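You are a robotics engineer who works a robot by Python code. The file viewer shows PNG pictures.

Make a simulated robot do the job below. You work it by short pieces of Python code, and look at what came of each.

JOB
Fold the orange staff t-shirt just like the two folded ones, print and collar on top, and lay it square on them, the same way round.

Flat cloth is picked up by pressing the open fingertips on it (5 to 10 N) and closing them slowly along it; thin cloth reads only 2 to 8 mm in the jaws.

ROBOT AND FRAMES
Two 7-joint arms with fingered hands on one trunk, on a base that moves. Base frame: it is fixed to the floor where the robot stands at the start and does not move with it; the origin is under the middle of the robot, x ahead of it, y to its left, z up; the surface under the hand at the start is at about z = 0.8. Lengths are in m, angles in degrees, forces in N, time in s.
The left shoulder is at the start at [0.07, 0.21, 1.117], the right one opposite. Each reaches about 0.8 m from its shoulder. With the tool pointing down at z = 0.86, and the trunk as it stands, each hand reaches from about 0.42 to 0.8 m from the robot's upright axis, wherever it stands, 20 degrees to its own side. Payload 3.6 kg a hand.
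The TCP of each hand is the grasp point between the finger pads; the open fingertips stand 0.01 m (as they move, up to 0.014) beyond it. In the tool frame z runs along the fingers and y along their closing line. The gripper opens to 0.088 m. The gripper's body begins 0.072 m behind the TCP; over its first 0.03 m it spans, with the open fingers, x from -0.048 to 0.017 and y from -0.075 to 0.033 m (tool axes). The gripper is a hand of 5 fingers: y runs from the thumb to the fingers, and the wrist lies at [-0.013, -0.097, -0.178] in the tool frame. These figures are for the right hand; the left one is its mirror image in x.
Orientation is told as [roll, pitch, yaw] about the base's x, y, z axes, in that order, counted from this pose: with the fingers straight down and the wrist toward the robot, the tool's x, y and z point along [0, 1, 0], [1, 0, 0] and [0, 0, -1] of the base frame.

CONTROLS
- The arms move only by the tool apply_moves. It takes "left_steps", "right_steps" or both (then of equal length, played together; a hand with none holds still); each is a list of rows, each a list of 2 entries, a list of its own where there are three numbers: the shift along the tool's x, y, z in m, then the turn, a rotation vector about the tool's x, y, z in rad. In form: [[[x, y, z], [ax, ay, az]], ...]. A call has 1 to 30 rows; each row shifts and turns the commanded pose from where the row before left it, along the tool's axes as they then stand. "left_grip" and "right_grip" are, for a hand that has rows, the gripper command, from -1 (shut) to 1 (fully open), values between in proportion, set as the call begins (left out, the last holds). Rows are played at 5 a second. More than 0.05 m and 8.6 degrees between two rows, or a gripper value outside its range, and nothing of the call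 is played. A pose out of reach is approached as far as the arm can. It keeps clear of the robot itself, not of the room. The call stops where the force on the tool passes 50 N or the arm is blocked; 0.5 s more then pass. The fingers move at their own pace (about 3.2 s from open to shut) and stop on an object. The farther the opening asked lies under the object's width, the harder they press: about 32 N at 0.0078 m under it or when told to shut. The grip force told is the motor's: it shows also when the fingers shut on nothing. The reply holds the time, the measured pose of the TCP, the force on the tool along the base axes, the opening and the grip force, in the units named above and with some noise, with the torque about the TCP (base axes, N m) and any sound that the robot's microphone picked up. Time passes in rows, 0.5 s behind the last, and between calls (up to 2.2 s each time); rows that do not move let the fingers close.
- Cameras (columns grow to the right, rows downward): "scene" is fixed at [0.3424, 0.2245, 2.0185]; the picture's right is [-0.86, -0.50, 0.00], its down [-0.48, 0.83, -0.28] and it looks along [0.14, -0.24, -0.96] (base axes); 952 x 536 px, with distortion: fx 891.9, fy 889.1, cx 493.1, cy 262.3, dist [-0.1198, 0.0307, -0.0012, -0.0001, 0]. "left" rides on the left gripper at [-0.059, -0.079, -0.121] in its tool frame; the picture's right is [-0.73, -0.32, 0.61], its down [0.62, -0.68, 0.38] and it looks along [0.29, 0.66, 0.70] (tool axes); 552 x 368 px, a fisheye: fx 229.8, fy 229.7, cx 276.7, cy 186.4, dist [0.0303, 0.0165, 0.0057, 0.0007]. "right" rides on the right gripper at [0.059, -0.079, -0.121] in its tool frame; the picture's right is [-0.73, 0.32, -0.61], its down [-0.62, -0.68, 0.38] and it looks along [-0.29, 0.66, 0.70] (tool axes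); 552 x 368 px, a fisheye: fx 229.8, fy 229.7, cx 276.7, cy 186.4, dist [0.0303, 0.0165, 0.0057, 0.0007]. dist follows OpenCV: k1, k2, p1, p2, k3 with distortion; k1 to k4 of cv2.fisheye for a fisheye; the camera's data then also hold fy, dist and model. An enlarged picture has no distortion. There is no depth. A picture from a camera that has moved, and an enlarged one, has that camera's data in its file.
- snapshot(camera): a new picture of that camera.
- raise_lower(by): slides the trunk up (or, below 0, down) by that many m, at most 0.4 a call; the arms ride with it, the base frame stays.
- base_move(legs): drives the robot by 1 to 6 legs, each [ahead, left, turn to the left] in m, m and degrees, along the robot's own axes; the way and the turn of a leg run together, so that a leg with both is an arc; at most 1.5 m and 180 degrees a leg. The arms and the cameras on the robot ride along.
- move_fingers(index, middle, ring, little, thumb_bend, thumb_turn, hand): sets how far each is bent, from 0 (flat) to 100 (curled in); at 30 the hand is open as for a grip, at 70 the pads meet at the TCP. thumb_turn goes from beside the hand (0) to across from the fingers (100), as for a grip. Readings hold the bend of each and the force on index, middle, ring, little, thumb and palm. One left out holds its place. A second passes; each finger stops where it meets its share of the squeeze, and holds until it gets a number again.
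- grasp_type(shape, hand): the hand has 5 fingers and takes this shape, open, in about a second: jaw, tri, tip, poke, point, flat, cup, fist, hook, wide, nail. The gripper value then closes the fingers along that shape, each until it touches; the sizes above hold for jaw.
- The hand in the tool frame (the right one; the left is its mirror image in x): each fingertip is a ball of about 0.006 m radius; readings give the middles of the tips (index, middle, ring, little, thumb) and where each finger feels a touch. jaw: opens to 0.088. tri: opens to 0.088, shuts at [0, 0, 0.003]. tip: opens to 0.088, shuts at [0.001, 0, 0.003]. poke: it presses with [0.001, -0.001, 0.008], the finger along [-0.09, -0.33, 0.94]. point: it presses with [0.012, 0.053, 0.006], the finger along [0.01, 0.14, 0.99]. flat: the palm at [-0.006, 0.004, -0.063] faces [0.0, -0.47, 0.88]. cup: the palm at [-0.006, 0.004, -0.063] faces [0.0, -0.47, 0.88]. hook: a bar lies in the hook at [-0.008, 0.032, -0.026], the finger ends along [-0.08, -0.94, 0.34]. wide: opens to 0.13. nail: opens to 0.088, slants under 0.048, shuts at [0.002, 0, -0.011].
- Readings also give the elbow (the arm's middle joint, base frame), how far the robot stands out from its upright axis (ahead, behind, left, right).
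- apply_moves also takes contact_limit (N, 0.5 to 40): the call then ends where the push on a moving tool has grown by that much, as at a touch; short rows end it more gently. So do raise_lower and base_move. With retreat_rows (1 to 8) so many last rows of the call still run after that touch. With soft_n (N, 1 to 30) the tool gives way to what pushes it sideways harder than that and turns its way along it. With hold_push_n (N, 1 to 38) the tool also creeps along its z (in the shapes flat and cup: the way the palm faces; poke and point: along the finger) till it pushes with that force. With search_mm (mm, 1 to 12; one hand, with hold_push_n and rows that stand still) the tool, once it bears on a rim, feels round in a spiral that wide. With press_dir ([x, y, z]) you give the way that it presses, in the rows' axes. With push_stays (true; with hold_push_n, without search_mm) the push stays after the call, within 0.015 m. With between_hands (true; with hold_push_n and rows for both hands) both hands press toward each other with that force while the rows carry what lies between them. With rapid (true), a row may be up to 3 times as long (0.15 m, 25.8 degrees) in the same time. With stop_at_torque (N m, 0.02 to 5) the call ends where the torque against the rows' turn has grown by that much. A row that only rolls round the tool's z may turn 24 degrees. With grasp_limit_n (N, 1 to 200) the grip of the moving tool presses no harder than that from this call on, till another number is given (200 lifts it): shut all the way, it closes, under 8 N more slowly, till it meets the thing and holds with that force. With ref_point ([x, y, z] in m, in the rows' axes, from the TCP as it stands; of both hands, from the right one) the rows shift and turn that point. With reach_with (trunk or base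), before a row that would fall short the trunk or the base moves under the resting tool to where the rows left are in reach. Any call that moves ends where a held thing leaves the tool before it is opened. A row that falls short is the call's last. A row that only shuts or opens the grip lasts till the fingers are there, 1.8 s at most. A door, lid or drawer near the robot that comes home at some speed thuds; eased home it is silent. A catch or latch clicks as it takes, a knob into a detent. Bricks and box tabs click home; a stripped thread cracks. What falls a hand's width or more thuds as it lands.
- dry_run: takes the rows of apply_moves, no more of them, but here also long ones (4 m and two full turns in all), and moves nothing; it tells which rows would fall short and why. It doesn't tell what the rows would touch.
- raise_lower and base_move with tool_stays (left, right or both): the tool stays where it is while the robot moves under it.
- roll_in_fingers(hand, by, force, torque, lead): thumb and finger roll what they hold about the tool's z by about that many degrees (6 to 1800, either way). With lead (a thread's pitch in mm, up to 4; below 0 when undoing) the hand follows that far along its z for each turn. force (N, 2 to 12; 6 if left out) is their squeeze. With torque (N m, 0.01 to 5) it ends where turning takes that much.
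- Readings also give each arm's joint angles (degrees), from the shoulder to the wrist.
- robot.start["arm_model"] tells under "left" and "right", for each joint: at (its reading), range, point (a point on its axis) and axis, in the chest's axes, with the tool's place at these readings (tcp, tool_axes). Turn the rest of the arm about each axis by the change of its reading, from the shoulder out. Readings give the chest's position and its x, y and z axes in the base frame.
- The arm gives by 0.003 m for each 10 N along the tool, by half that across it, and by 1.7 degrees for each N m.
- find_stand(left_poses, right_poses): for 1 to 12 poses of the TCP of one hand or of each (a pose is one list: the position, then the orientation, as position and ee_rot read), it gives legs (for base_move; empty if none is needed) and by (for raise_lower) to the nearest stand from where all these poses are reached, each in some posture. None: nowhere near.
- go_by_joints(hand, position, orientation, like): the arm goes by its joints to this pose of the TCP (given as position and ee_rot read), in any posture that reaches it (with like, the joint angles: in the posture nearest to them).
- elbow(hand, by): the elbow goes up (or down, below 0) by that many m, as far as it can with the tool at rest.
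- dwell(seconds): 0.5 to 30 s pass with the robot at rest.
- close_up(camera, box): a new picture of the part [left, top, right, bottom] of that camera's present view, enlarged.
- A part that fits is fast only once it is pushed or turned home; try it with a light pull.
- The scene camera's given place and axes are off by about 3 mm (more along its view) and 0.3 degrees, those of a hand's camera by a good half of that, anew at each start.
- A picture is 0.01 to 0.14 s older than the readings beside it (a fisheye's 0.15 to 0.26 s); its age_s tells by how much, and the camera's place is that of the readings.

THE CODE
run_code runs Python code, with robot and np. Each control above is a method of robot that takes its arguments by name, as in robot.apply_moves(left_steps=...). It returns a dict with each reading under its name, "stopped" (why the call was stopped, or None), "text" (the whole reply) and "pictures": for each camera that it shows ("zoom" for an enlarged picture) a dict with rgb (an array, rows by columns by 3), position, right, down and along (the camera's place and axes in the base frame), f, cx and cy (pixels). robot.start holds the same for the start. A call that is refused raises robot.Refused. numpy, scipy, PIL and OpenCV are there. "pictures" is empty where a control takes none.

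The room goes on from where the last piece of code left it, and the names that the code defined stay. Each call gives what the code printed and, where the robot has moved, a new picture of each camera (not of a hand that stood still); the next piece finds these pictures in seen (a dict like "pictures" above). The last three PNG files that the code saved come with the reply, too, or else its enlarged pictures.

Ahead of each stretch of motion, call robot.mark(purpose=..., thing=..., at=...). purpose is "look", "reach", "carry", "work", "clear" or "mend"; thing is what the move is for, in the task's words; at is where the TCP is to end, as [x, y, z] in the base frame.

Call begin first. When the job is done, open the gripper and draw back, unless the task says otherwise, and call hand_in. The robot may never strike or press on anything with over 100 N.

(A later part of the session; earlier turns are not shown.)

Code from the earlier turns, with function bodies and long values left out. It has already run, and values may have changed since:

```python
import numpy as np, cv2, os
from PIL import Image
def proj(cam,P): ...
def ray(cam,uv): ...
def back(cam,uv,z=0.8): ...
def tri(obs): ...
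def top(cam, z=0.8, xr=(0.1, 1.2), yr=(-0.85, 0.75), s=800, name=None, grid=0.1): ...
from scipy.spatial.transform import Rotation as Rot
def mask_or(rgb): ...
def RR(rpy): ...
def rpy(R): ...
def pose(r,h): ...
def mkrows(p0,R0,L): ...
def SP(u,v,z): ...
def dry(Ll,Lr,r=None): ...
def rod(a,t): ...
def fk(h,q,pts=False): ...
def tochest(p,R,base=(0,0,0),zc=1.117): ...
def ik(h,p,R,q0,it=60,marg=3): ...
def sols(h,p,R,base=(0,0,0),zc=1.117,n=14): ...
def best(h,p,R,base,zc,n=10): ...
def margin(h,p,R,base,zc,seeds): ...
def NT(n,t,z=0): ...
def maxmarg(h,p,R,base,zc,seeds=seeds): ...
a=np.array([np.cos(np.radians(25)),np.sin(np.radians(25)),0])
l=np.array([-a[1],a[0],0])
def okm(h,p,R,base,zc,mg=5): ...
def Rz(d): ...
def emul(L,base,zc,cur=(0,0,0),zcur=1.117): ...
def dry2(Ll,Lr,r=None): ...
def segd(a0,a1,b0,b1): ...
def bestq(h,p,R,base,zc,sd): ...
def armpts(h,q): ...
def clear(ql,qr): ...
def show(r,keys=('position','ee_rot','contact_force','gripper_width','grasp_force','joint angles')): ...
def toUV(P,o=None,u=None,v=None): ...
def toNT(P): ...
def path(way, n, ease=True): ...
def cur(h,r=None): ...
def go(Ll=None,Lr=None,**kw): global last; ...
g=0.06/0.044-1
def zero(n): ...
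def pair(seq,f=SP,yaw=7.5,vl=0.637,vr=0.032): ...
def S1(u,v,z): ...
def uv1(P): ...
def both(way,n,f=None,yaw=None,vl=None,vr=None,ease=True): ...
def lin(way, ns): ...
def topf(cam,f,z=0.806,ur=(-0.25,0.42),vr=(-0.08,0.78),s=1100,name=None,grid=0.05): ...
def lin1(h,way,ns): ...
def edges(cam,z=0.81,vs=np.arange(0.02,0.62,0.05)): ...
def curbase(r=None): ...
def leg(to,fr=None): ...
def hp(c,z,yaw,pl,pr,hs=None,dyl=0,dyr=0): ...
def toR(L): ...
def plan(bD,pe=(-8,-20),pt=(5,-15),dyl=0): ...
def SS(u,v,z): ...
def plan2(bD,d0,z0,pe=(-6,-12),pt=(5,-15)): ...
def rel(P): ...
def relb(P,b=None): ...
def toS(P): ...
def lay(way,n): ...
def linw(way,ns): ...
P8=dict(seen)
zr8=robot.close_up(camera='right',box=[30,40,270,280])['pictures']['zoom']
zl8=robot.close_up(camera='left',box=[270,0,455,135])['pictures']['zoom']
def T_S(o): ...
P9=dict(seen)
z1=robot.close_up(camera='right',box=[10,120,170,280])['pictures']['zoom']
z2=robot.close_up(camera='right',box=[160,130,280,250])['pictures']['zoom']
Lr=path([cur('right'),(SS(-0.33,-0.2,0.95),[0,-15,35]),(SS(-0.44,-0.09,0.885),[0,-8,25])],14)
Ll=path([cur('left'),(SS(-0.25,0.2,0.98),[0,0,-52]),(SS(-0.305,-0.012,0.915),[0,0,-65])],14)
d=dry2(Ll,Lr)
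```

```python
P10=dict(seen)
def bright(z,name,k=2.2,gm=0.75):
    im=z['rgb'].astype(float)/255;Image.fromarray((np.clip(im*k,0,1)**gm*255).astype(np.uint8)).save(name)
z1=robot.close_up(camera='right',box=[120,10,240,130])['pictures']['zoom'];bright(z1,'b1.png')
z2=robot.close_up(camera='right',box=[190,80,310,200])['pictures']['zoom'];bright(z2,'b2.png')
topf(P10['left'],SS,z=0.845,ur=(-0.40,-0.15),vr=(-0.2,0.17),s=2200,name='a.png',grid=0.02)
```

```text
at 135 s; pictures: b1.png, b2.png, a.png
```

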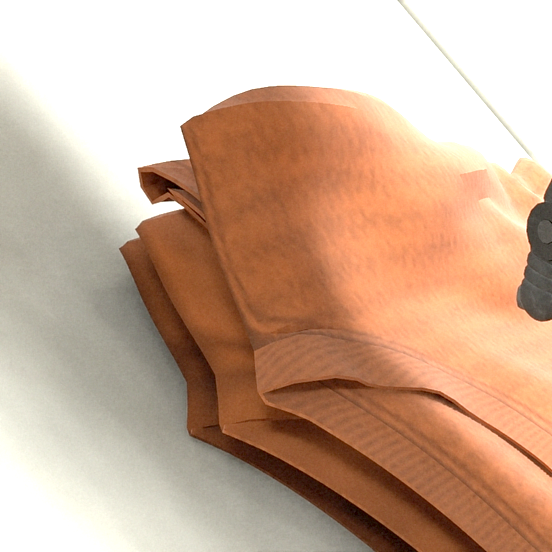

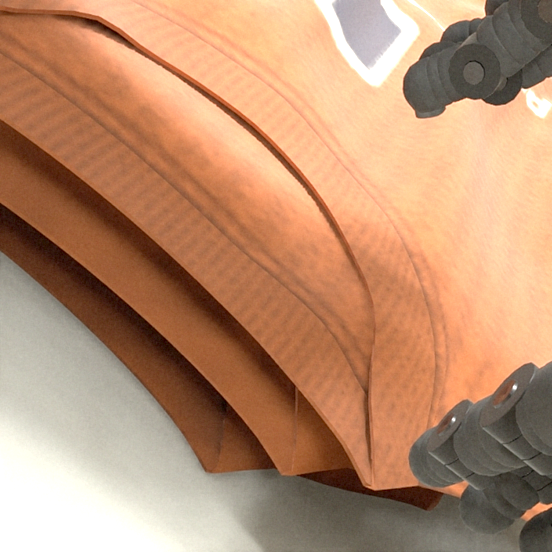

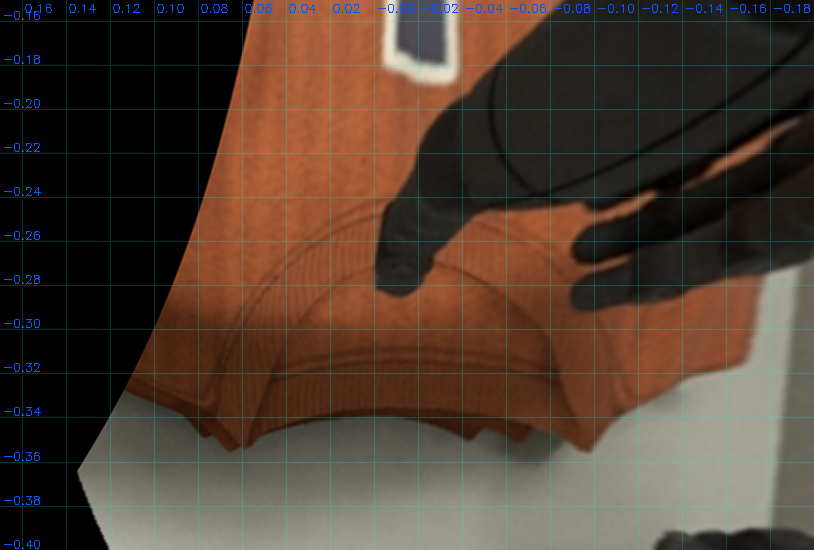

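```python
Rl=Rot.from_rotvec(np.radians(-10)*l).as_matrix()@RR([0,0,-65]);print(Rl[:,2]@a,rpy(Rl))
eC=rpy(Rl)
Ll=path([cur('left'),(SS(-0.320,-0.015,0.868),eC)],5)
robot.mark(purpose='mend',thing='folded orange t-shirt, lift the collar',at=SS(-0.32,-0.015,0.842).tolist())
go(Ll,None)
Ll=lin1('left',[(SS(-0.319,-0.015,0.833),eC)],[12])
go(Ll,None,contact_limit=3.5)
print(toS(cur('left')[0]))
```

```text
0.1736481776669303 [ 1.00000000e+01  1.27222187e-14 -6.50000000e+01]
t 136.3 stopped: None base [0.2005, -0.3749, -0.3] chest [0.2039, -0.3788, 1.1998]
  left [0.6318, -0.5862, 0.8677] [9.7, 0.1, -65.0] [-1.1, 0.1, 0.8] 0.0446 0.1 [79.0, -5.2, -107.0, 86.2, 45.8, -48.9, 43.8]
  right [0.5544, -0.7059, 0.8842] [0.1, -8.1, 25.3] [0.3, -0.1, 0.3] 0.083 0.1 [67.5, 100.9, -105.7, 132.3, 36.8, -17.4, 35.8]
t 138.5 stopped: stopped in row 8 (left hand): the force on the tool changed by as much as was asked; the commanded pose now lies on the row's line, as far along as the tool got base [0.2005, -0.3749, -0.3] chest [0.2037, -0.3789, 1.1988]
  left [0.6321, -0.5861, 0.8512] [9.8, 0.0, -65.0] [-0.9, 0.4, 2.1] 0.0445 0.0 [68.5, -3.5, -98.5, 84.6, 39.9, -53.8, 35.1]
  right [0.5544, -0.7061, 0.8841] [0.1, -8.1, 25.3] [0.1, -0.5, -0.2] 0.083 0.0 [67.4, 101.0, -105.4, 132.3, 37.3, -17.4, 35.4]
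[[-0.319 -0.014  0.851]]
at 138 s; pictures: scene, left
```

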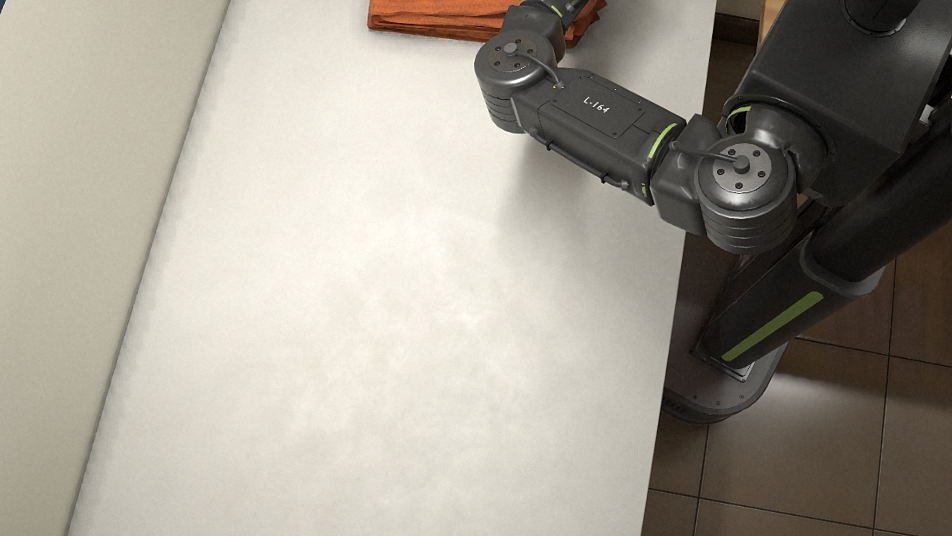

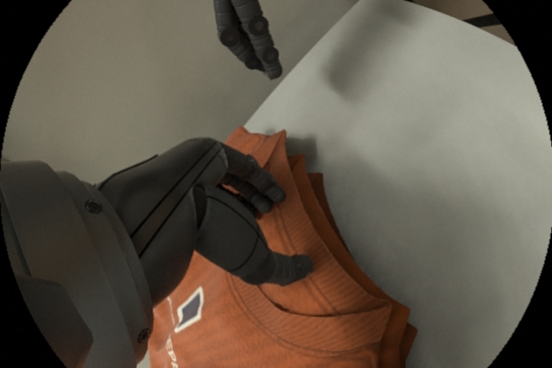

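```python
last=robot.apply_moves(left_steps=zero(2),hold_push_n=4.5);show(last)
last=robot.apply_moves(left_steps=zero(9),hold_push_n=4.5,left_grip=-1);show(last)
print(last['left_fingertips'])
s=robot.snapshot(camera='right')['pictures']['right']
z1=robot.close_up(camera='right',box=[130,20,310,200])['pictures']['zoom'];bright(z1,'b1.png')
z2=robot.close_up(camera='left',box=[210,140,390,320])['pictures']['zoom'];bright(z2,'b2.png',1.6)
```

```text
t 139.5 stopped: None base [0.2005, -0.3749, -0.3] chest [0.2035, -0.3787, 1.1989]
  left [0.632, -0.5855, 0.8503] [9.8, 0.0, -65.0] [-1.1, 0.6, 3.1] 0.0446 0.1 [68.4, -3.4, -98.6, 84.5, 39.8, -53.7, 35.1]
  right [0.5542, -0.706, 0.8842] [0.1, -8.1, 25.3] [0.4, -0.4, -0.1] 0.083 0.0 [67.4, 101.0, -105.4, 132.3, 37.3, -17.4, 35.5]
t 144.0 stopped: None base [0.2005, -0.3749, -0.3] chest [0.2036, -0.3789, 1.1989]
  left [0.6328, -0.5859, 0.8471] [9.8, 0.0, -65.0] [0.6, -2.0, 4.6] 0.0 32.6 [68.0, -3.5, -98.6, 84.0, 39.5, -53.4, 34.8]
  right [0.5542, -0.706, 0.8842] [0.1, -8.1, 25.3] [0.2, 0.0, -0.1] 0.083 0.0 [67.4, 101.0, -105.4, 132.3, 37.3, -17.4, 35.5]
[[-0.0053, -0.0012, -0.0004], [0.0075, -0.0096, -0.0024], [0.0228, -0.0024, -0.0002], [0.0356, 0.0, -0.0094], [0.0013, 0.0172, -0.008]]
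at 144 s; pictures: scene, left, b1.png, b2.png
```

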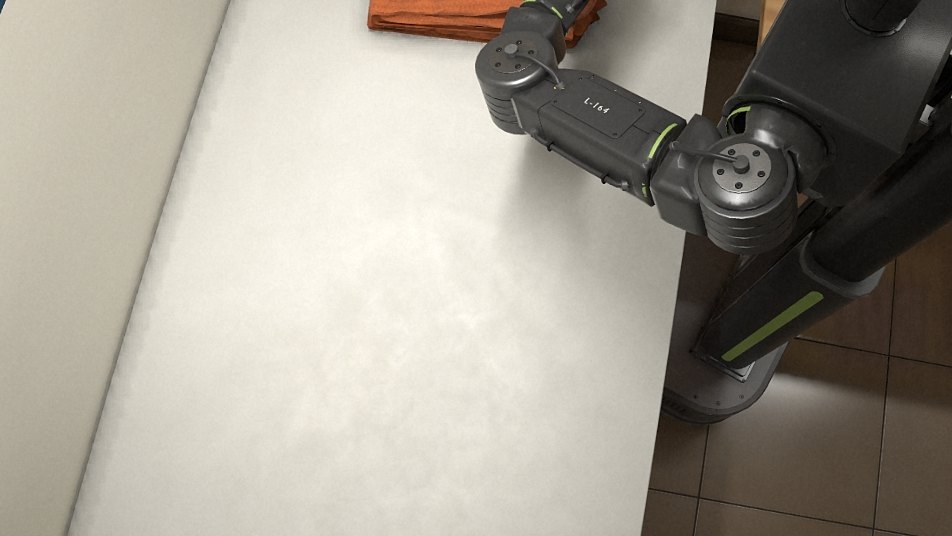

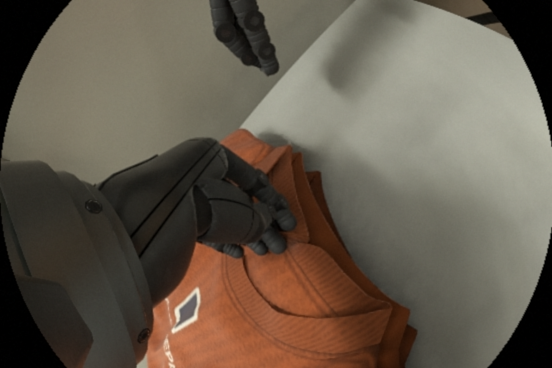

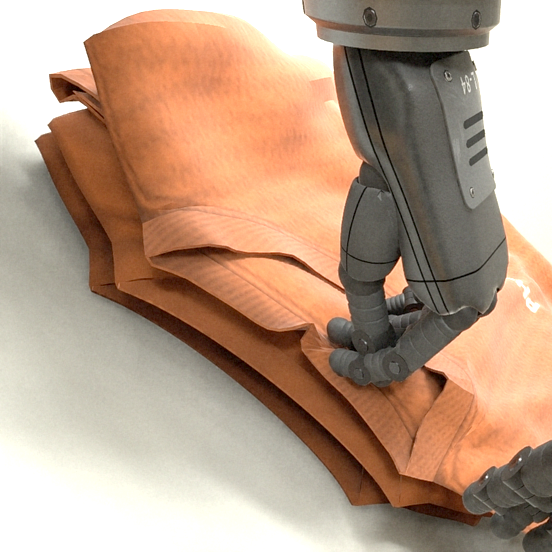

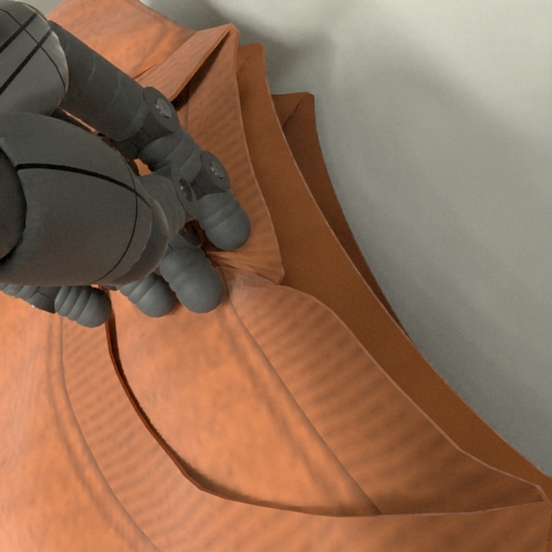

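```python
Ll=lin1('left',[(SS(-0.319,-0.012,0.868),eC)],[4])
go(Ll,None)
print(last['left_fingertips'])
z1=robot.close_up(camera='right',box=[130,20,310,200])['pictures']['zoom'];bright(z1,'b1.png')
z2=robot.close_up(camera='left',box=[210,140,390,320])['pictures']['zoom'];bright(z2,'b2.png',1.6)
```

```text
t 145.4 stopped: None base [0.2005, -0.3749, -0.3] chest [0.2038, -0.3788, 1.1993]
  left [0.6308, -0.5822, 0.8663] [10.1, -0.1, -65.0] [0.2, 0.2, 0.6] 0.0 8.5 [64.0, -2.1, -91.4, 87.4, 37.2, -59.7, 29.9]
  right [0.5543, -0.706, 0.8841] [0.1, -8.1, 25.2] [0.3, 0.2, -0.3] 0.083 0.0 [67.4, 101.0, -105.6, 132.3, 37.1, -17.4, 35.6]
[[-0.0034, 0.0009, -0.0009], [0.008, -0.0091, -0.0039], [0.0239, 0.002, -0.0005], [0.0355, 0.003, -0.0091], [0.001, 0.0176, -0.0068]]
at 145 s; pictures: scene, left, b1.png, b2.png
```

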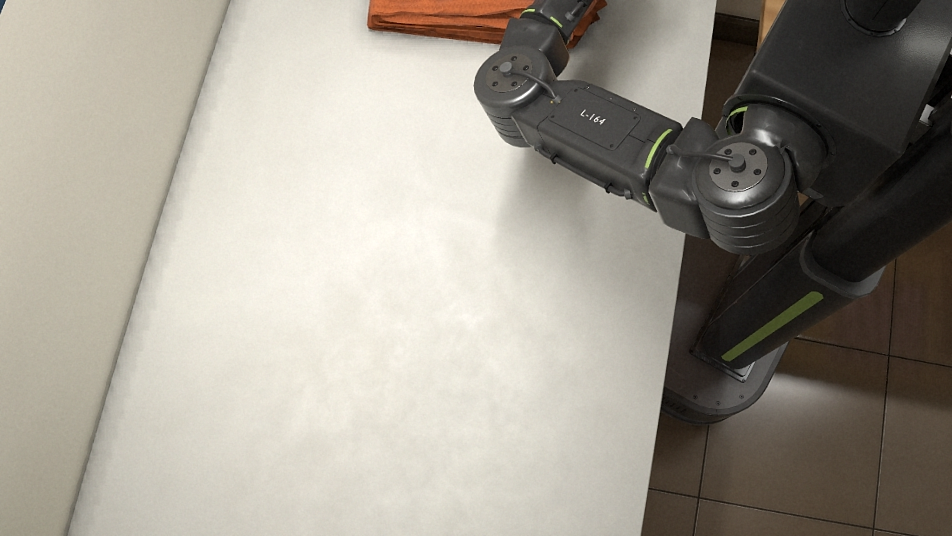

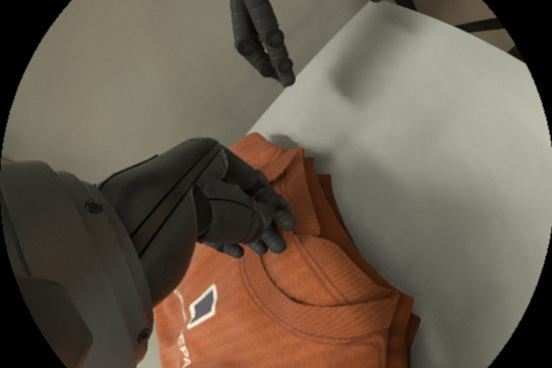

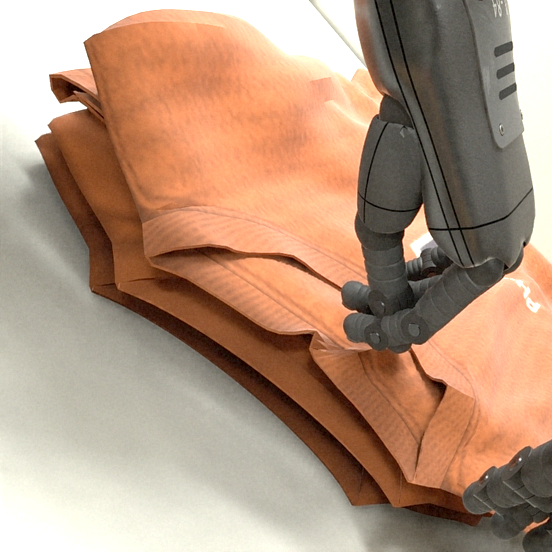

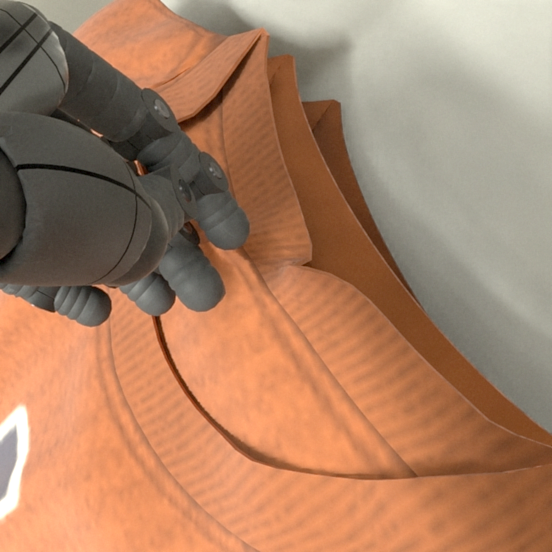

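```python
eC=np.array([0,0,-65.])
Ll=lin1('left',[(SS(-0.318,-0.010,0.872),eC),(SS(-0.318,-0.008,0.868),eC)],[5,8])
go(Ll,None,left_grip=g)
print(last['left_fingertips'])
st=[[[0,0,0.004],[0,0,0]]]*3+zero(5)
if abs(last['left_gripper_width']-0.06)<0.006:
    last=robot.apply_moves(left_steps=st,hold_push_n=8);show(last);print(last['left_fingertips'],toS(cur('left')[0]))
```

```text
t 148.3 stopped: None base [0.2005, -0.3749, -0.3] chest [0.2038, -0.3787, 1.1993]
  left [0.6305, -0.5784, 0.8688] [0.3, -0.2, -65.0] [-0.6, -0.2, 1.2] 0.0617 0.1 [62.9, 0.6, -87.5, 85.7, 47.8, -55.4, 24.6]
  right [0.5543, -0.706, 0.8842] [0.1, -8.1, 25.3] [-0.2, -0.2, -0.2] 0.083 0.1 [67.4, 101.0, -105.6, 132.3, 37.1, -17.4, 35.6]
[[-0.0051, 0.036, 0.0051], [0.0101, 0.0361, 0.0022], [0.023, 0.0374, 0.0006], [0.0356, 0.0375, -0.0113], [-0.0001, -0.0378, 0.0025]]
t 150.3 stopped: None base [0.2005, -0.3749, -0.3] chest [0.203, -0.3779, 1.1994]
  left [0.6308, -0.5784, 0.85] [0.4, -0.4, -64.9] [-1.1, 0.3, 8.4] 0.06 0.0 [61.0, 0.2, -88.4, 83.5, 46.4, -53.2, 23.9]
  right [0.5541, -0.7057, 0.8842] [0.1, -8.1, 25.3] [0.3, -0.1, -0.3] 0.083 0.1 [67.4, 100.9, -105.5, 132.2, 37.2, -17.3, 35.6]
[[-0.0051, 0.036, 0.0051], [0.0093, 0.0356, 0.0027], [0.0226, 0.0361, 0.0003], [0.0356, 0.0375, -0.0113], [0.0, -0.0368, 0.0016]] [[-0.317 -0.006  0.85 ]]
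at 150 s; pictures: scene, left
```

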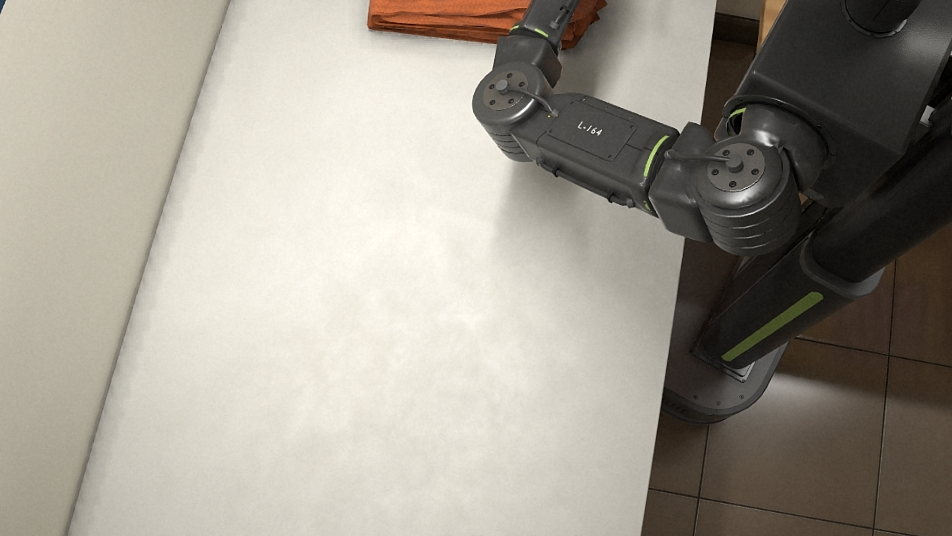

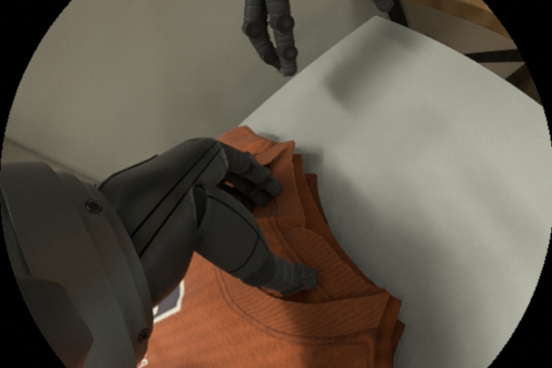

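```python
last=robot.apply_moves(left_steps=zero(8),hold_push_n=8,left_grip=0.016/0.044-1);show(last);print(last['left_fingertips'])
z1=robot.close_up(camera='right',box=[130,20,310,200])['pictures']['zoom'];bright(z1,'b1.png')
z2=robot.close_up(camera='left',box=[210,140,390,320])['pictures']['zoom'];bright(z2,'b2.png',1.6)
```

```text
t 153.3 stopped: None base [0.2005, -0.3749, -0.3] chest [0.2034, -0.3789, 1.1993]
  left [0.6303, -0.5798, 0.8498] [0.2, -0.2, -64.9] [0.5, -2.7, 6.7] 0.007 1.2 [61.0, 0.0, -88.3, 83.4, 46.5, -53.3, 23.8]
  right [0.5543, -0.7061, 0.8842] [0.1, -8.1, 25.3] [0.0, 0.1, -0.5] 0.083 0.1 [67.4, 100.9, -105.5, 132.3, 37.1, -17.4, 35.6]
[[-0.0053, 0.0073, 0.0031], [0.0091, 0.0078, 0.0032], [0.0243, 0.0036, 0.0006], [0.0366, 0.0044, -0.0095], [-0.0008, -0.0093, 0.002]]
at 153 s; pictures: scene, left, b1.png, b2.png
```

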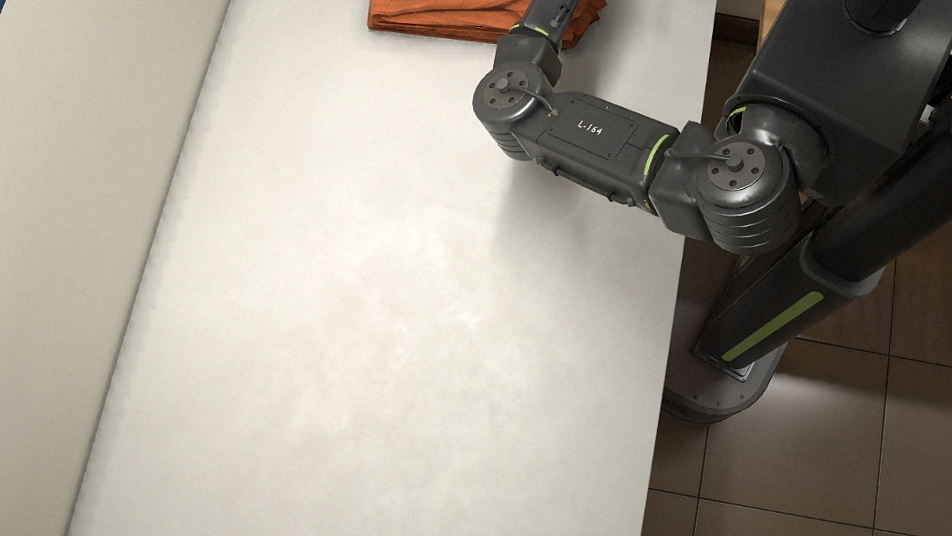

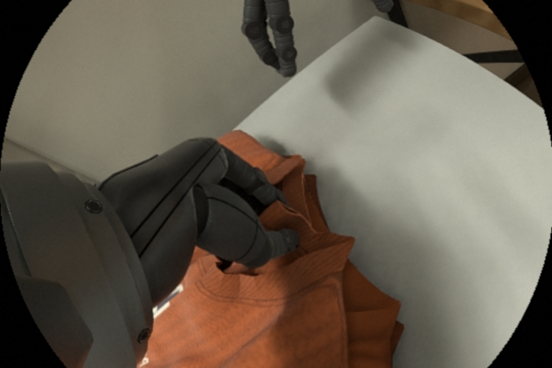

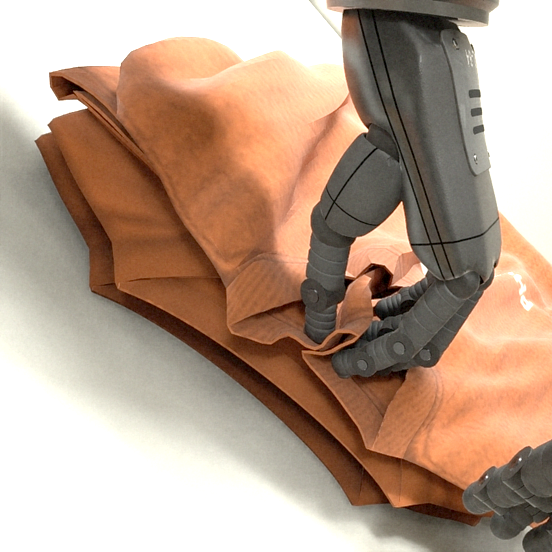

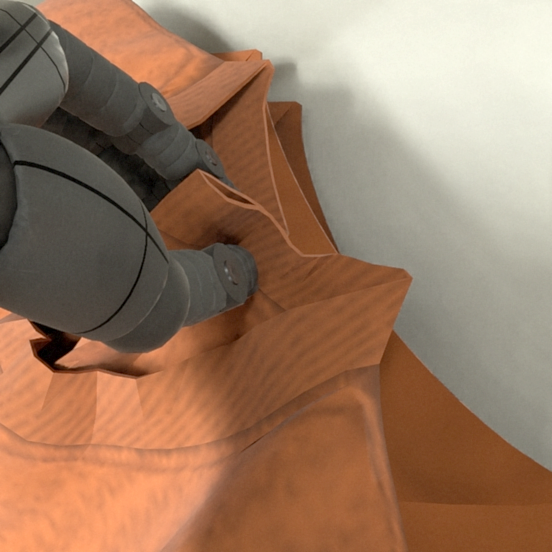

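```python
last=robot.apply_moves(left_steps=zero(3),hold_push_n=7,left_grip=-1);show(last);print(last['left_fingertips'])
Ll=path([cur('left'),(SS(-0.314,-0.006,0.89),eC),(SS(-0.303,-0.006,0.94),eC)],9)
go(Ll,None)
z1=robot.close_up(camera='right',box=[130,0,330,200])['pictures']['zoom'];bright(z1,'b1.png',2.6,0.7)
s=robot.snapshot(camera='right')['pictures']['right'];bright(s,'b2.png',1.6)
```

```text
t 154.8 stopped: None base [0.2005, -0.3749, -0.3] chest [0.2031, -0.3785, 1.1994]
  left [0.6306, -0.5793, 0.8497] [0.2, -0.2, -65.0] [-1.5, -1.1, 7.8] 0.0004 32.2 [61.0, 0.0, -88.3, 83.2, 46.7, -53.3, 23.7]
  right [0.5541, -0.7059, 0.8843] [0.1, -8.1, 25.3] [0.2, -0.2, -0.1] 0.083 0.0 [67.4, 100.9, -105.5, 132.2, 37.1, -17.4, 35.6]
[[-0.0045, 0.0059, 0.0027], [0.0089, 0.0044, 0.0018], [0.0237, 0.0015, 0.001], [0.036, 0.0017, -0.01], [-0.0002, -0.0039, -0.0003]]
t 157.2 stopped: None base [0.2005, -0.3749, -0.3] chest [0.204, -0.3787, 1.1993]
  left [0.6429, -0.5695, 0.9366] [0.1, 0.4, -65.0] [-1.1, -0.2, 0.1] 0.0 32.0 [68.7, 1.8, -81.7, 89.6, 54.8, -62.7, 22.9]
  right [0.5544, -0.706, 0.8842] [0.1, -8.1, 25.3] [0.0, -0.1, -0.2] 0.083 0.0 [67.4, 101.0, -105.5, 132.3, 37.1, -17.4, 35.6]
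at 157 s; pictures: scene, left, b1.png, b2.png
```

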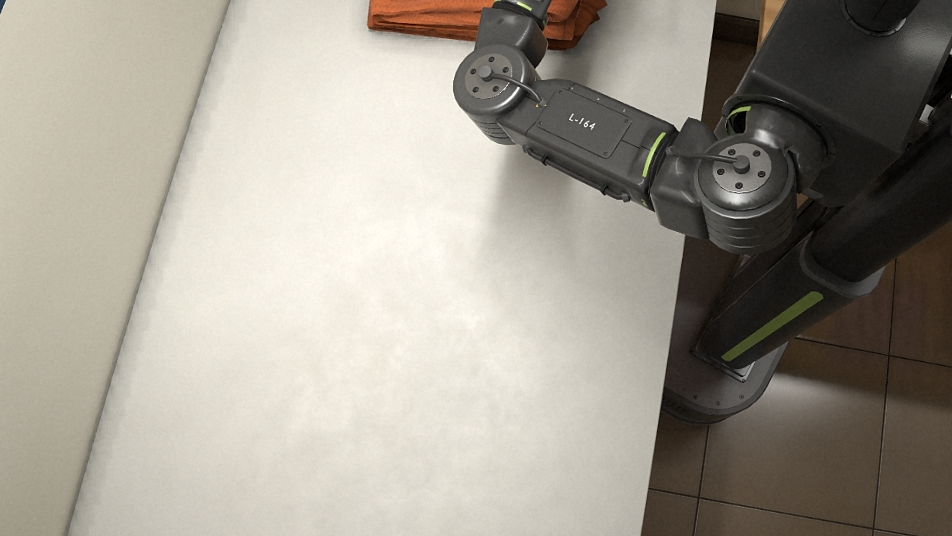

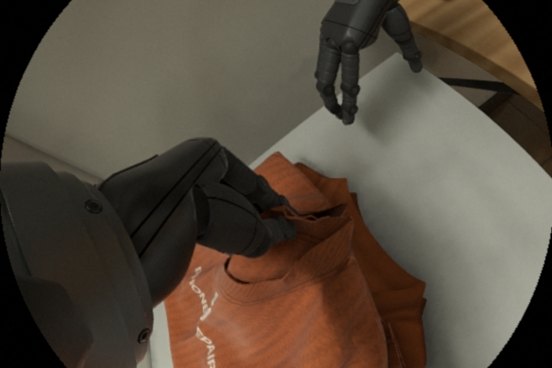

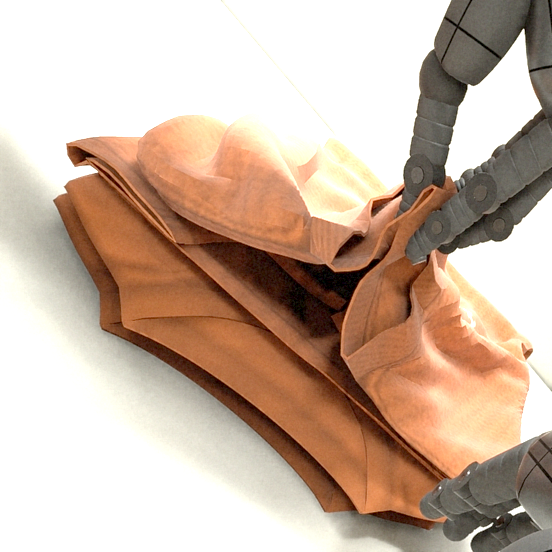

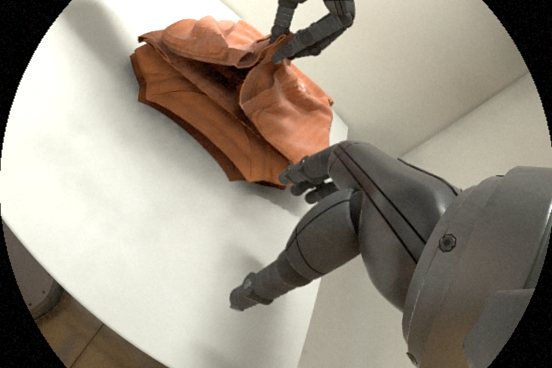

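```python
P11={'left':seen['left'],'right':s}
Ll=path([cur('left'),(SS(-0.287,-0.008,0.985),eC),(SS(-0.262,-0.01,1.03),eC)],9)
d=robot.dry_run(left_steps=mkrows(*pose(last,'left'),Ll))['text'];print(d[:100])
if d.startswith('every'):
    go(Ll,None)
    z1=robot.close_up(camera='right',box=[130,0,330,200])['pictures']['zoom'];bright(z1,'b1.png',2.4,0.7)
    s=robot.snapshot(camera='right')['pictures']['right'];bright(s,'b2.png',1.5)
```

```text
every row is in reach
left fingertips at the last pose, as now bent (base frame): [[0.68, -0.565, 1.
t 159.6 stopped: None base [0.2005, -0.3749, -0.3] chest [0.2041, -0.3786, 1.1995]
  left [0.6822, -0.5563, 1.0292] [0.1, 0.0, -65.0] [-1.2, -0.3, -0.8] 0.0 32.4 [79.7, 2.6, -76.1, 85.7, 67.9, -66.7, 17.0]
  right [0.5543, -0.706, 0.8841] [0.1, -8.1, 25.2] [-0.1, -0.1, -0.2] 0.083 0.1 [67.4, 101.0, -105.6, 132.3, 37.0, -17.3, 35.7]
at 160 s; pictures: scene, left, b1.png, b2.png
```

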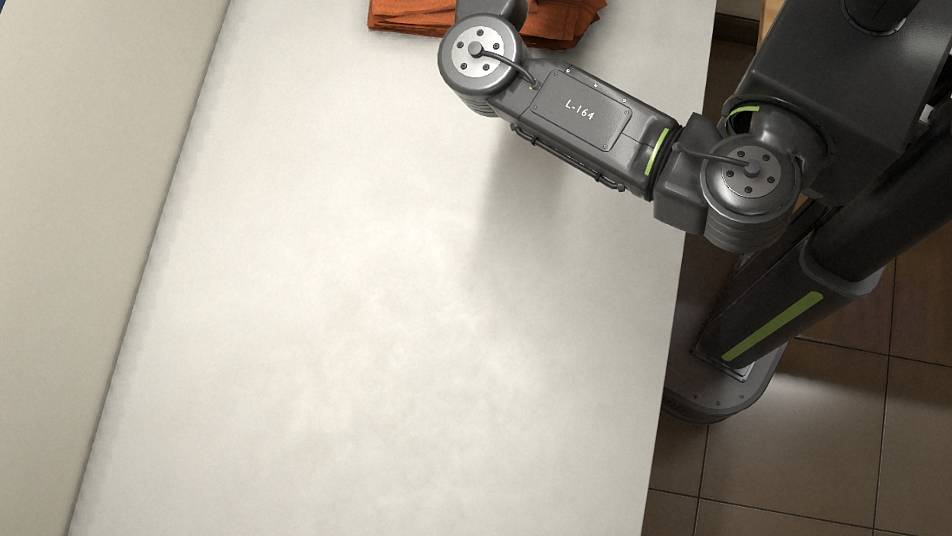

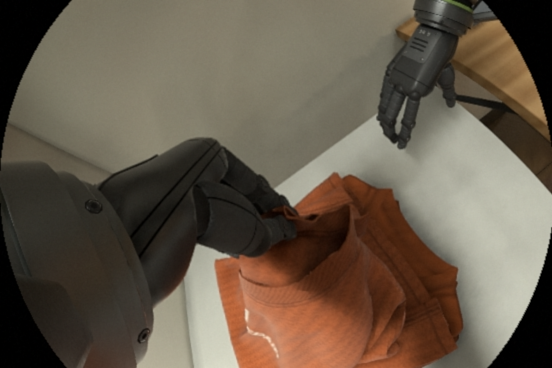

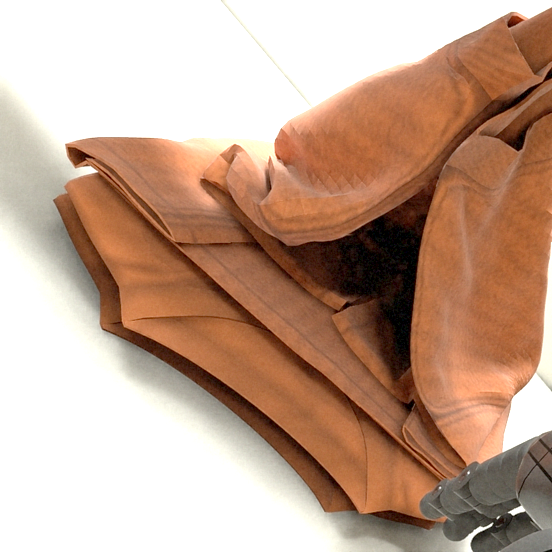

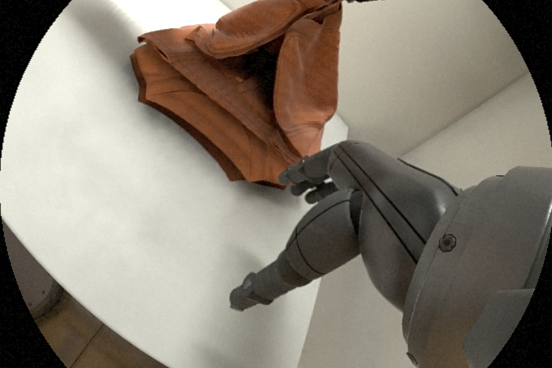

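```python
P12={'left':seen['left'],'right':s}
def avgzoom(cam,box,n=6):
    acc=0
    for i in range(n):
        z=robot.close_up(camera=cam,box=box)['pictures']['zoom'];acc=acc+z['rgb'].astype(float)
    z=dict(z);z['rgb']=acc/n;return z
zA=avgzoom('right',[175,10,295,130]);bright(zA,'b1.png',3.0,0.6)
zB=avgzoom('right',[230,50,350,170]);bright(zB,'b2.png',3.0,0.6)
zC=avgzoom('left',[290,165,480,355],3);bright(zC,'b3.png',1.8,0.75)
```

```text
at 160 s; pictures: b1.png, b2.png, b3.png
```

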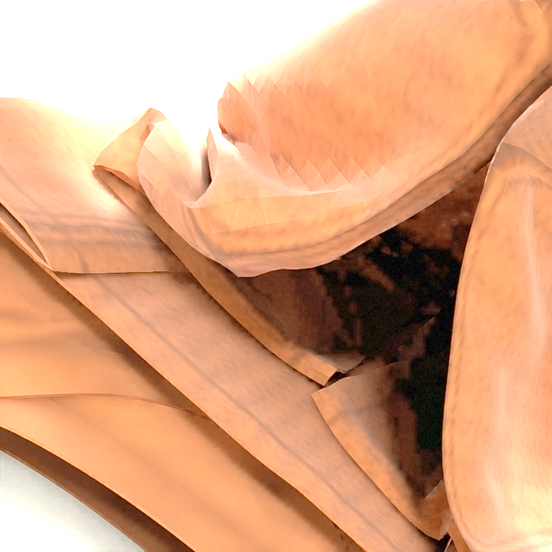

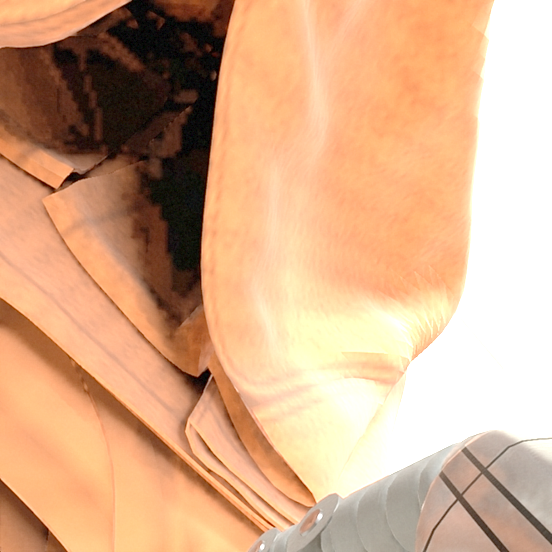

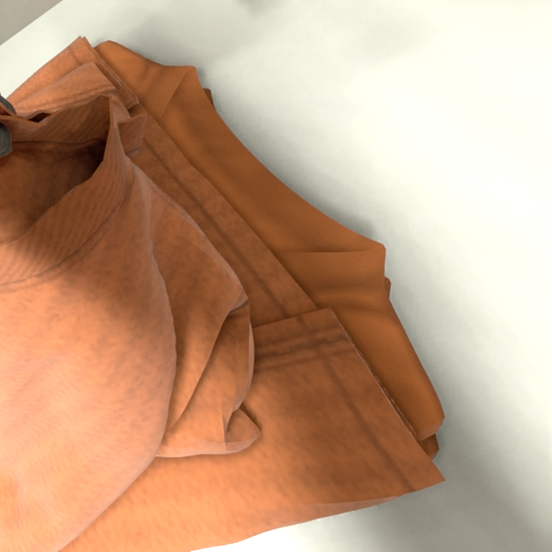

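```python
for z in (0.847,0.86):
    print(z,'L tip,R tip,R edge,L foot,hemflapL',toS(back(zA,[(330,380),(313,395),(440,538),(95,168),(55,272)],z)).tolist())
    print('  R junction, hem flap R corner, R bulge',toS(back(zB,[(200,375),(188,432),(315,500),(405,370)],z)).tolist())
print('hemflapL',T_S([(zA,(55,272)),(zC,(331,308))]))
print('L foot',T_S([(zA,(95,168)),(zC,(259,433))]))
print('L shoulder pt',T_S([(zA,(245,275)),(zC,(246,298))]))
print('hem corner R',toS(back(zC,[(82,38),(95,65),(140,102)],0.85)))
def levelview(cam,yaw,pitch,f=900,W=900,H=700):
    # upright pinhole view out of any camera
    al=Rz(yaw)@np.array([np.cos(np.radians(pitch)),0,np.sin(np.radians(pitch))]);rt=Rz(yaw)@np.array([0,-1.,0]);dn=np.cross(al,rt)
    x,y=np.meshgrid((np.arange(W)-W/2)/f,(np.arange(H)-H/2)/f)
    P=cam['position']+al+x[...,None]*rt+y[...,None]*dn
    uv=proj(cam,P).astype(np.float32)
    im=cv2.remap(np.ascontiguousarray(cam['rgb'].astype(np.float32)),uv[...,0],uv[...,1],cv2.INTER_CUBIC)
    return dict(rgb=np.clip(im,0,255),position=cam['position'],right=rt,down=dn,along=al,f=f,cx=W/2,cy=H/2)
zD=avgzoom('right',[130,0,340,210],4)
lv=levelview(zD,25,-22,f=800);bright(lv,'b1.png',2.2,0.7);print(toS(zD['position']))
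```

```text
0.847 L tip,R tip,R edge,L foot,hemflapL [[-0.224, 0.011, 0.847], [-0.244, 0.01, 0.847], [-0.257, -0.064, 0.847], [-0.236, 0.117, 0.847], [-0.306, 0.082, 0.847]]
  R junction, hem flap R corner, R bulge [[-0.257, -0.064, 0.847], [-0.29, -0.07, 0.847], [-0.264, -0.123, 0.847], [-0.102, -0.152, 0.847]]
0.86 L tip,R tip,R edge,L foot,hemflapL [[-0.251, 0.007, 0.86], [-0.27, 0.006, 0.86], [-0.282, -0.061, 0.86], [-0.262, 0.104, 0.86], [-0.327, 0.072, 0.86]]
  R junction, hem flap R corner, R bulge [[-0.281, -0.061, 0.86], [-0.312, -0.067, 0.86], [-0.289, -0.114, 0.86], [-0.141, -0.141, 0.86]]
hemflapL ([[-0.312, 0.08, 0.851]], [[-2.5, -1.5], [-1.7, -1.1]])
L foot ([[-0.247, 0.111, 0.853]], [[-0.4, -0.2], [-0.3, -0.3]])
L shoulder pt ([[-0.281, 0.053, 0.877]], [[-30.2, -21.2], [-19.9, -17.1]])
hem corner R [[-0.297 -0.149  0.85 ]
 [-0.291 -0.119  0.85 ]
 [-0.302 -0.069  0.85 ]]
[[-0.536 -0.032  0.993]]
at 160 s; pictures: b1.png
```

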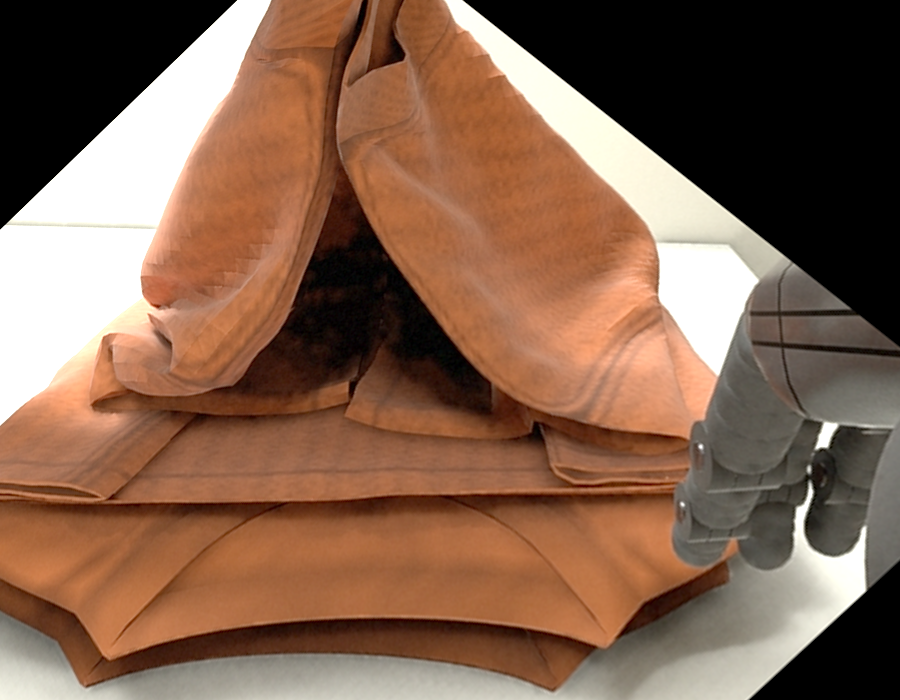

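```python
eP=np.array([0,-6,25.])
Lr=path([cur('right'),(SS(-0.36,-0.165,0.90),eP),(SS(-0.265,-0.185,0.885),eP),(SS(-0.252,-0.172,0.869),eP)],12)
fut=[(SS(-0.252,-0.12,0.867),RR(eP)),(SS(-0.252,-0.06,0.864),RR(eP))]
d=robot.dry_run(right_steps=mkrows(*pose(last,'right'),Lr+fut))['text'];print(d[:400])
if d.startswith('every'):
    robot.mark(purpose='mend',thing='folded orange t-shirt, push the right sleeve in',at=fut[-1][0].tolist())
    go(None,Lr,right_grip=0.04/0.044-1)
    s=robot.snapshot(camera='left')['pictures']['left'];bright(s,'b1.png',1.3,0.85)
```

```text
every row is in reach
right fingertips at the last pose, as now bent (base frame): [[0.755, -0.572, 0.868], [0.761, -0.584, 0.867], [0.767, -0.597, 0.87], [0.769, -0.61, 0.885], [0.667, -0.618, 0.858]]
t 162.8 stopped: None base [0.2005, -0.3749, -0.3] chest [0.2053, -0.3784, 1.1987]
  left [0.6824, -0.5564, 1.0291] [0.1, 0.0, -65.0] [-1.6, 0.0, -0.8] 0.0 32.1 [79.8, 2.6, -76.0, 85.9, 67.8, -66.9, 17.2]
  right [0.7598, -0.6993, 0.8695] [0.2, -5.8, 25.1] [0.8, -0.4, -0.4] 0.0403 0.1 [67.2, 66.8, -89.3, 93.1, 75.8, -27.4, 5.1]
at 163 s; pictures: scene, right, b1.png
```

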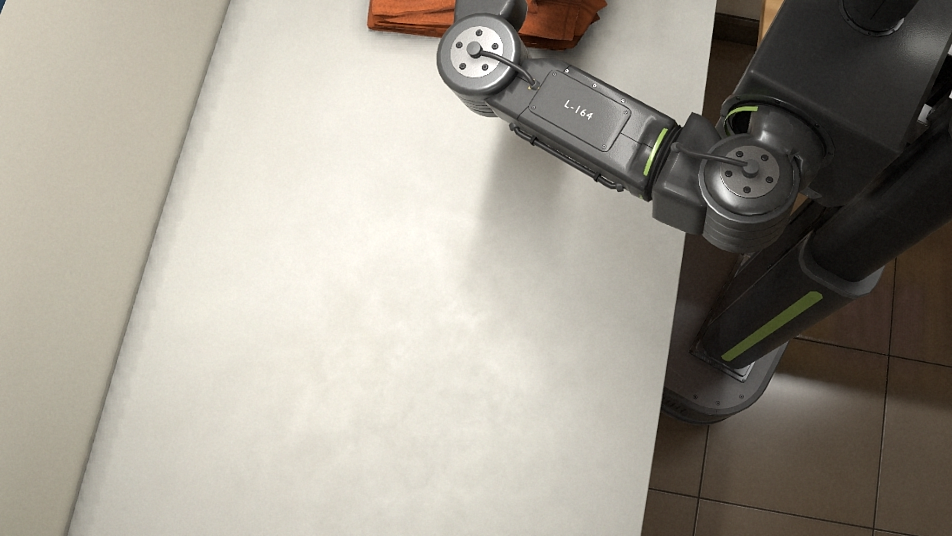

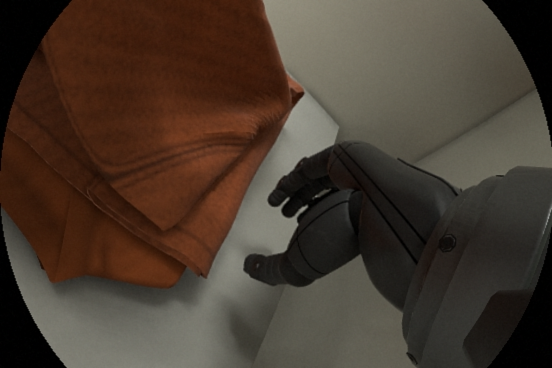

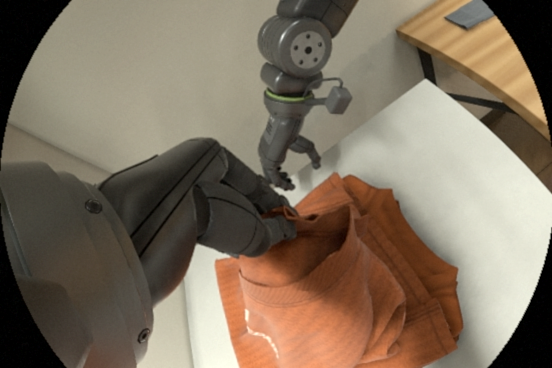

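```python
P13={'right':seen['right'],'left':s}
zE=avgzoom('right',[80,90,290,300],3);bright(zE,'b1.png',2.0,0.7)
print('sleeve fold corner',T_S([(P13['right'],(166,231)),(zC,(95,65))]))
print('hem corner',T_S([(P13['right'],(206,277)),(zC,(82,38))]))
print('hem flap corner',T_S([(P13['right'],(88,190)),(zC,(140,102)),(zB,(188,432))]))
for z in (0.85,0.86): print(toS(back(P13['right'],[(166,231),(200,195),(235,165),(206,277),(235,215),(258,165)],z)).tolist())
```

```text
sleeve fold corner ([[-0.29, -0.116, 0.857]], [[-3.3, 1.7], [-2.6, 0.1]])
hem corner ([[-0.295, -0.152, 0.847]], [[-1.8, 0.9], [-1.4, -0.0]])
hem flap corner ([[-0.3, -0.068, 0.854]], [[-2.5, 3.1], [-2.8, 0.4], [-1.2, -2.7]])
[[-0.285, -0.117, 0.85], [-0.249, -0.122, 0.85], [-0.203, -0.13, 0.85], [-0.295, -0.152, 0.85], [-0.244, -0.151, 0.85], [-0.183, -0.148, 0.85]]
[[-0.29, -0.117, 0.86], [-0.256, -0.121, 0.86], [-0.213, -0.129, 0.86], [-0.299, -0.149, 0.86], [-0.251, -0.148, 0.86], [-0.195, -0.145, 0.86]]
at 163 s; pictures: b1.png
```

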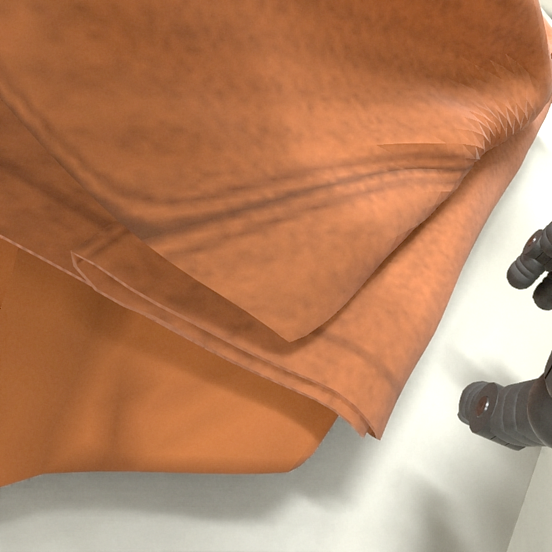

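```python
eP=np.array([0,-3,25.])
Lr=lin1('right',[(SS(-0.252,-0.150,0.868),eP),(SS(-0.252,-0.138,0.861),eP),(SS(-0.25,-0.062,0.860),eP)],[3,2,11])
d=robot.dry_run(right_steps=mkrows(*pose(last,'right'),Lr))['text'];print(d[:200])
if d.startswith('every'):
    go(None,Lr,contact_limit=6)
    s=robot.snapshot(camera='left')['pictures']['left'];bright(s,'b1.png',1.3,0.85)
    print(toS(cur('right')[0]))
    zF=avgzoom('left',[250,150,470,368],2);bright(zF,'b2.png',1.7,0.75)
```

```text
every row is in reach
right fingertips at the last pose, as now bent (base frame): [[0.736, -0.583, 0.858], [0.742, -0.595, 0.858], [0.748, -0.608, 0.861], [0.754, -0.618, 0.871], [0.691, -0.609, 0.85
t 167.8 stopped: None base [0.2005, -0.3749, -0.3] chest [0.2051, -0.3782, 1.1987]
  left [0.6823, -0.5564, 1.0291] [0.1, 0.0, -65.0] [-1.7, -0.1, -0.5] 0.0 31.5 [79.8, 2.6, -76.0, 85.9, 67.8, -66.9, 17.2]
  right [0.7149, -0.5985, 0.8593] [-0.3, -3.5, 25.0] [0.5, -0.9, -0.3] 0.0403 0.1 [60.8, 62.1, -85.3, 109.6, 44.5, -39.8, 38.4]
[[-0.25  -0.06   0.859]]
at 168 s; pictures: scene, right, b1.png, b2.png
```

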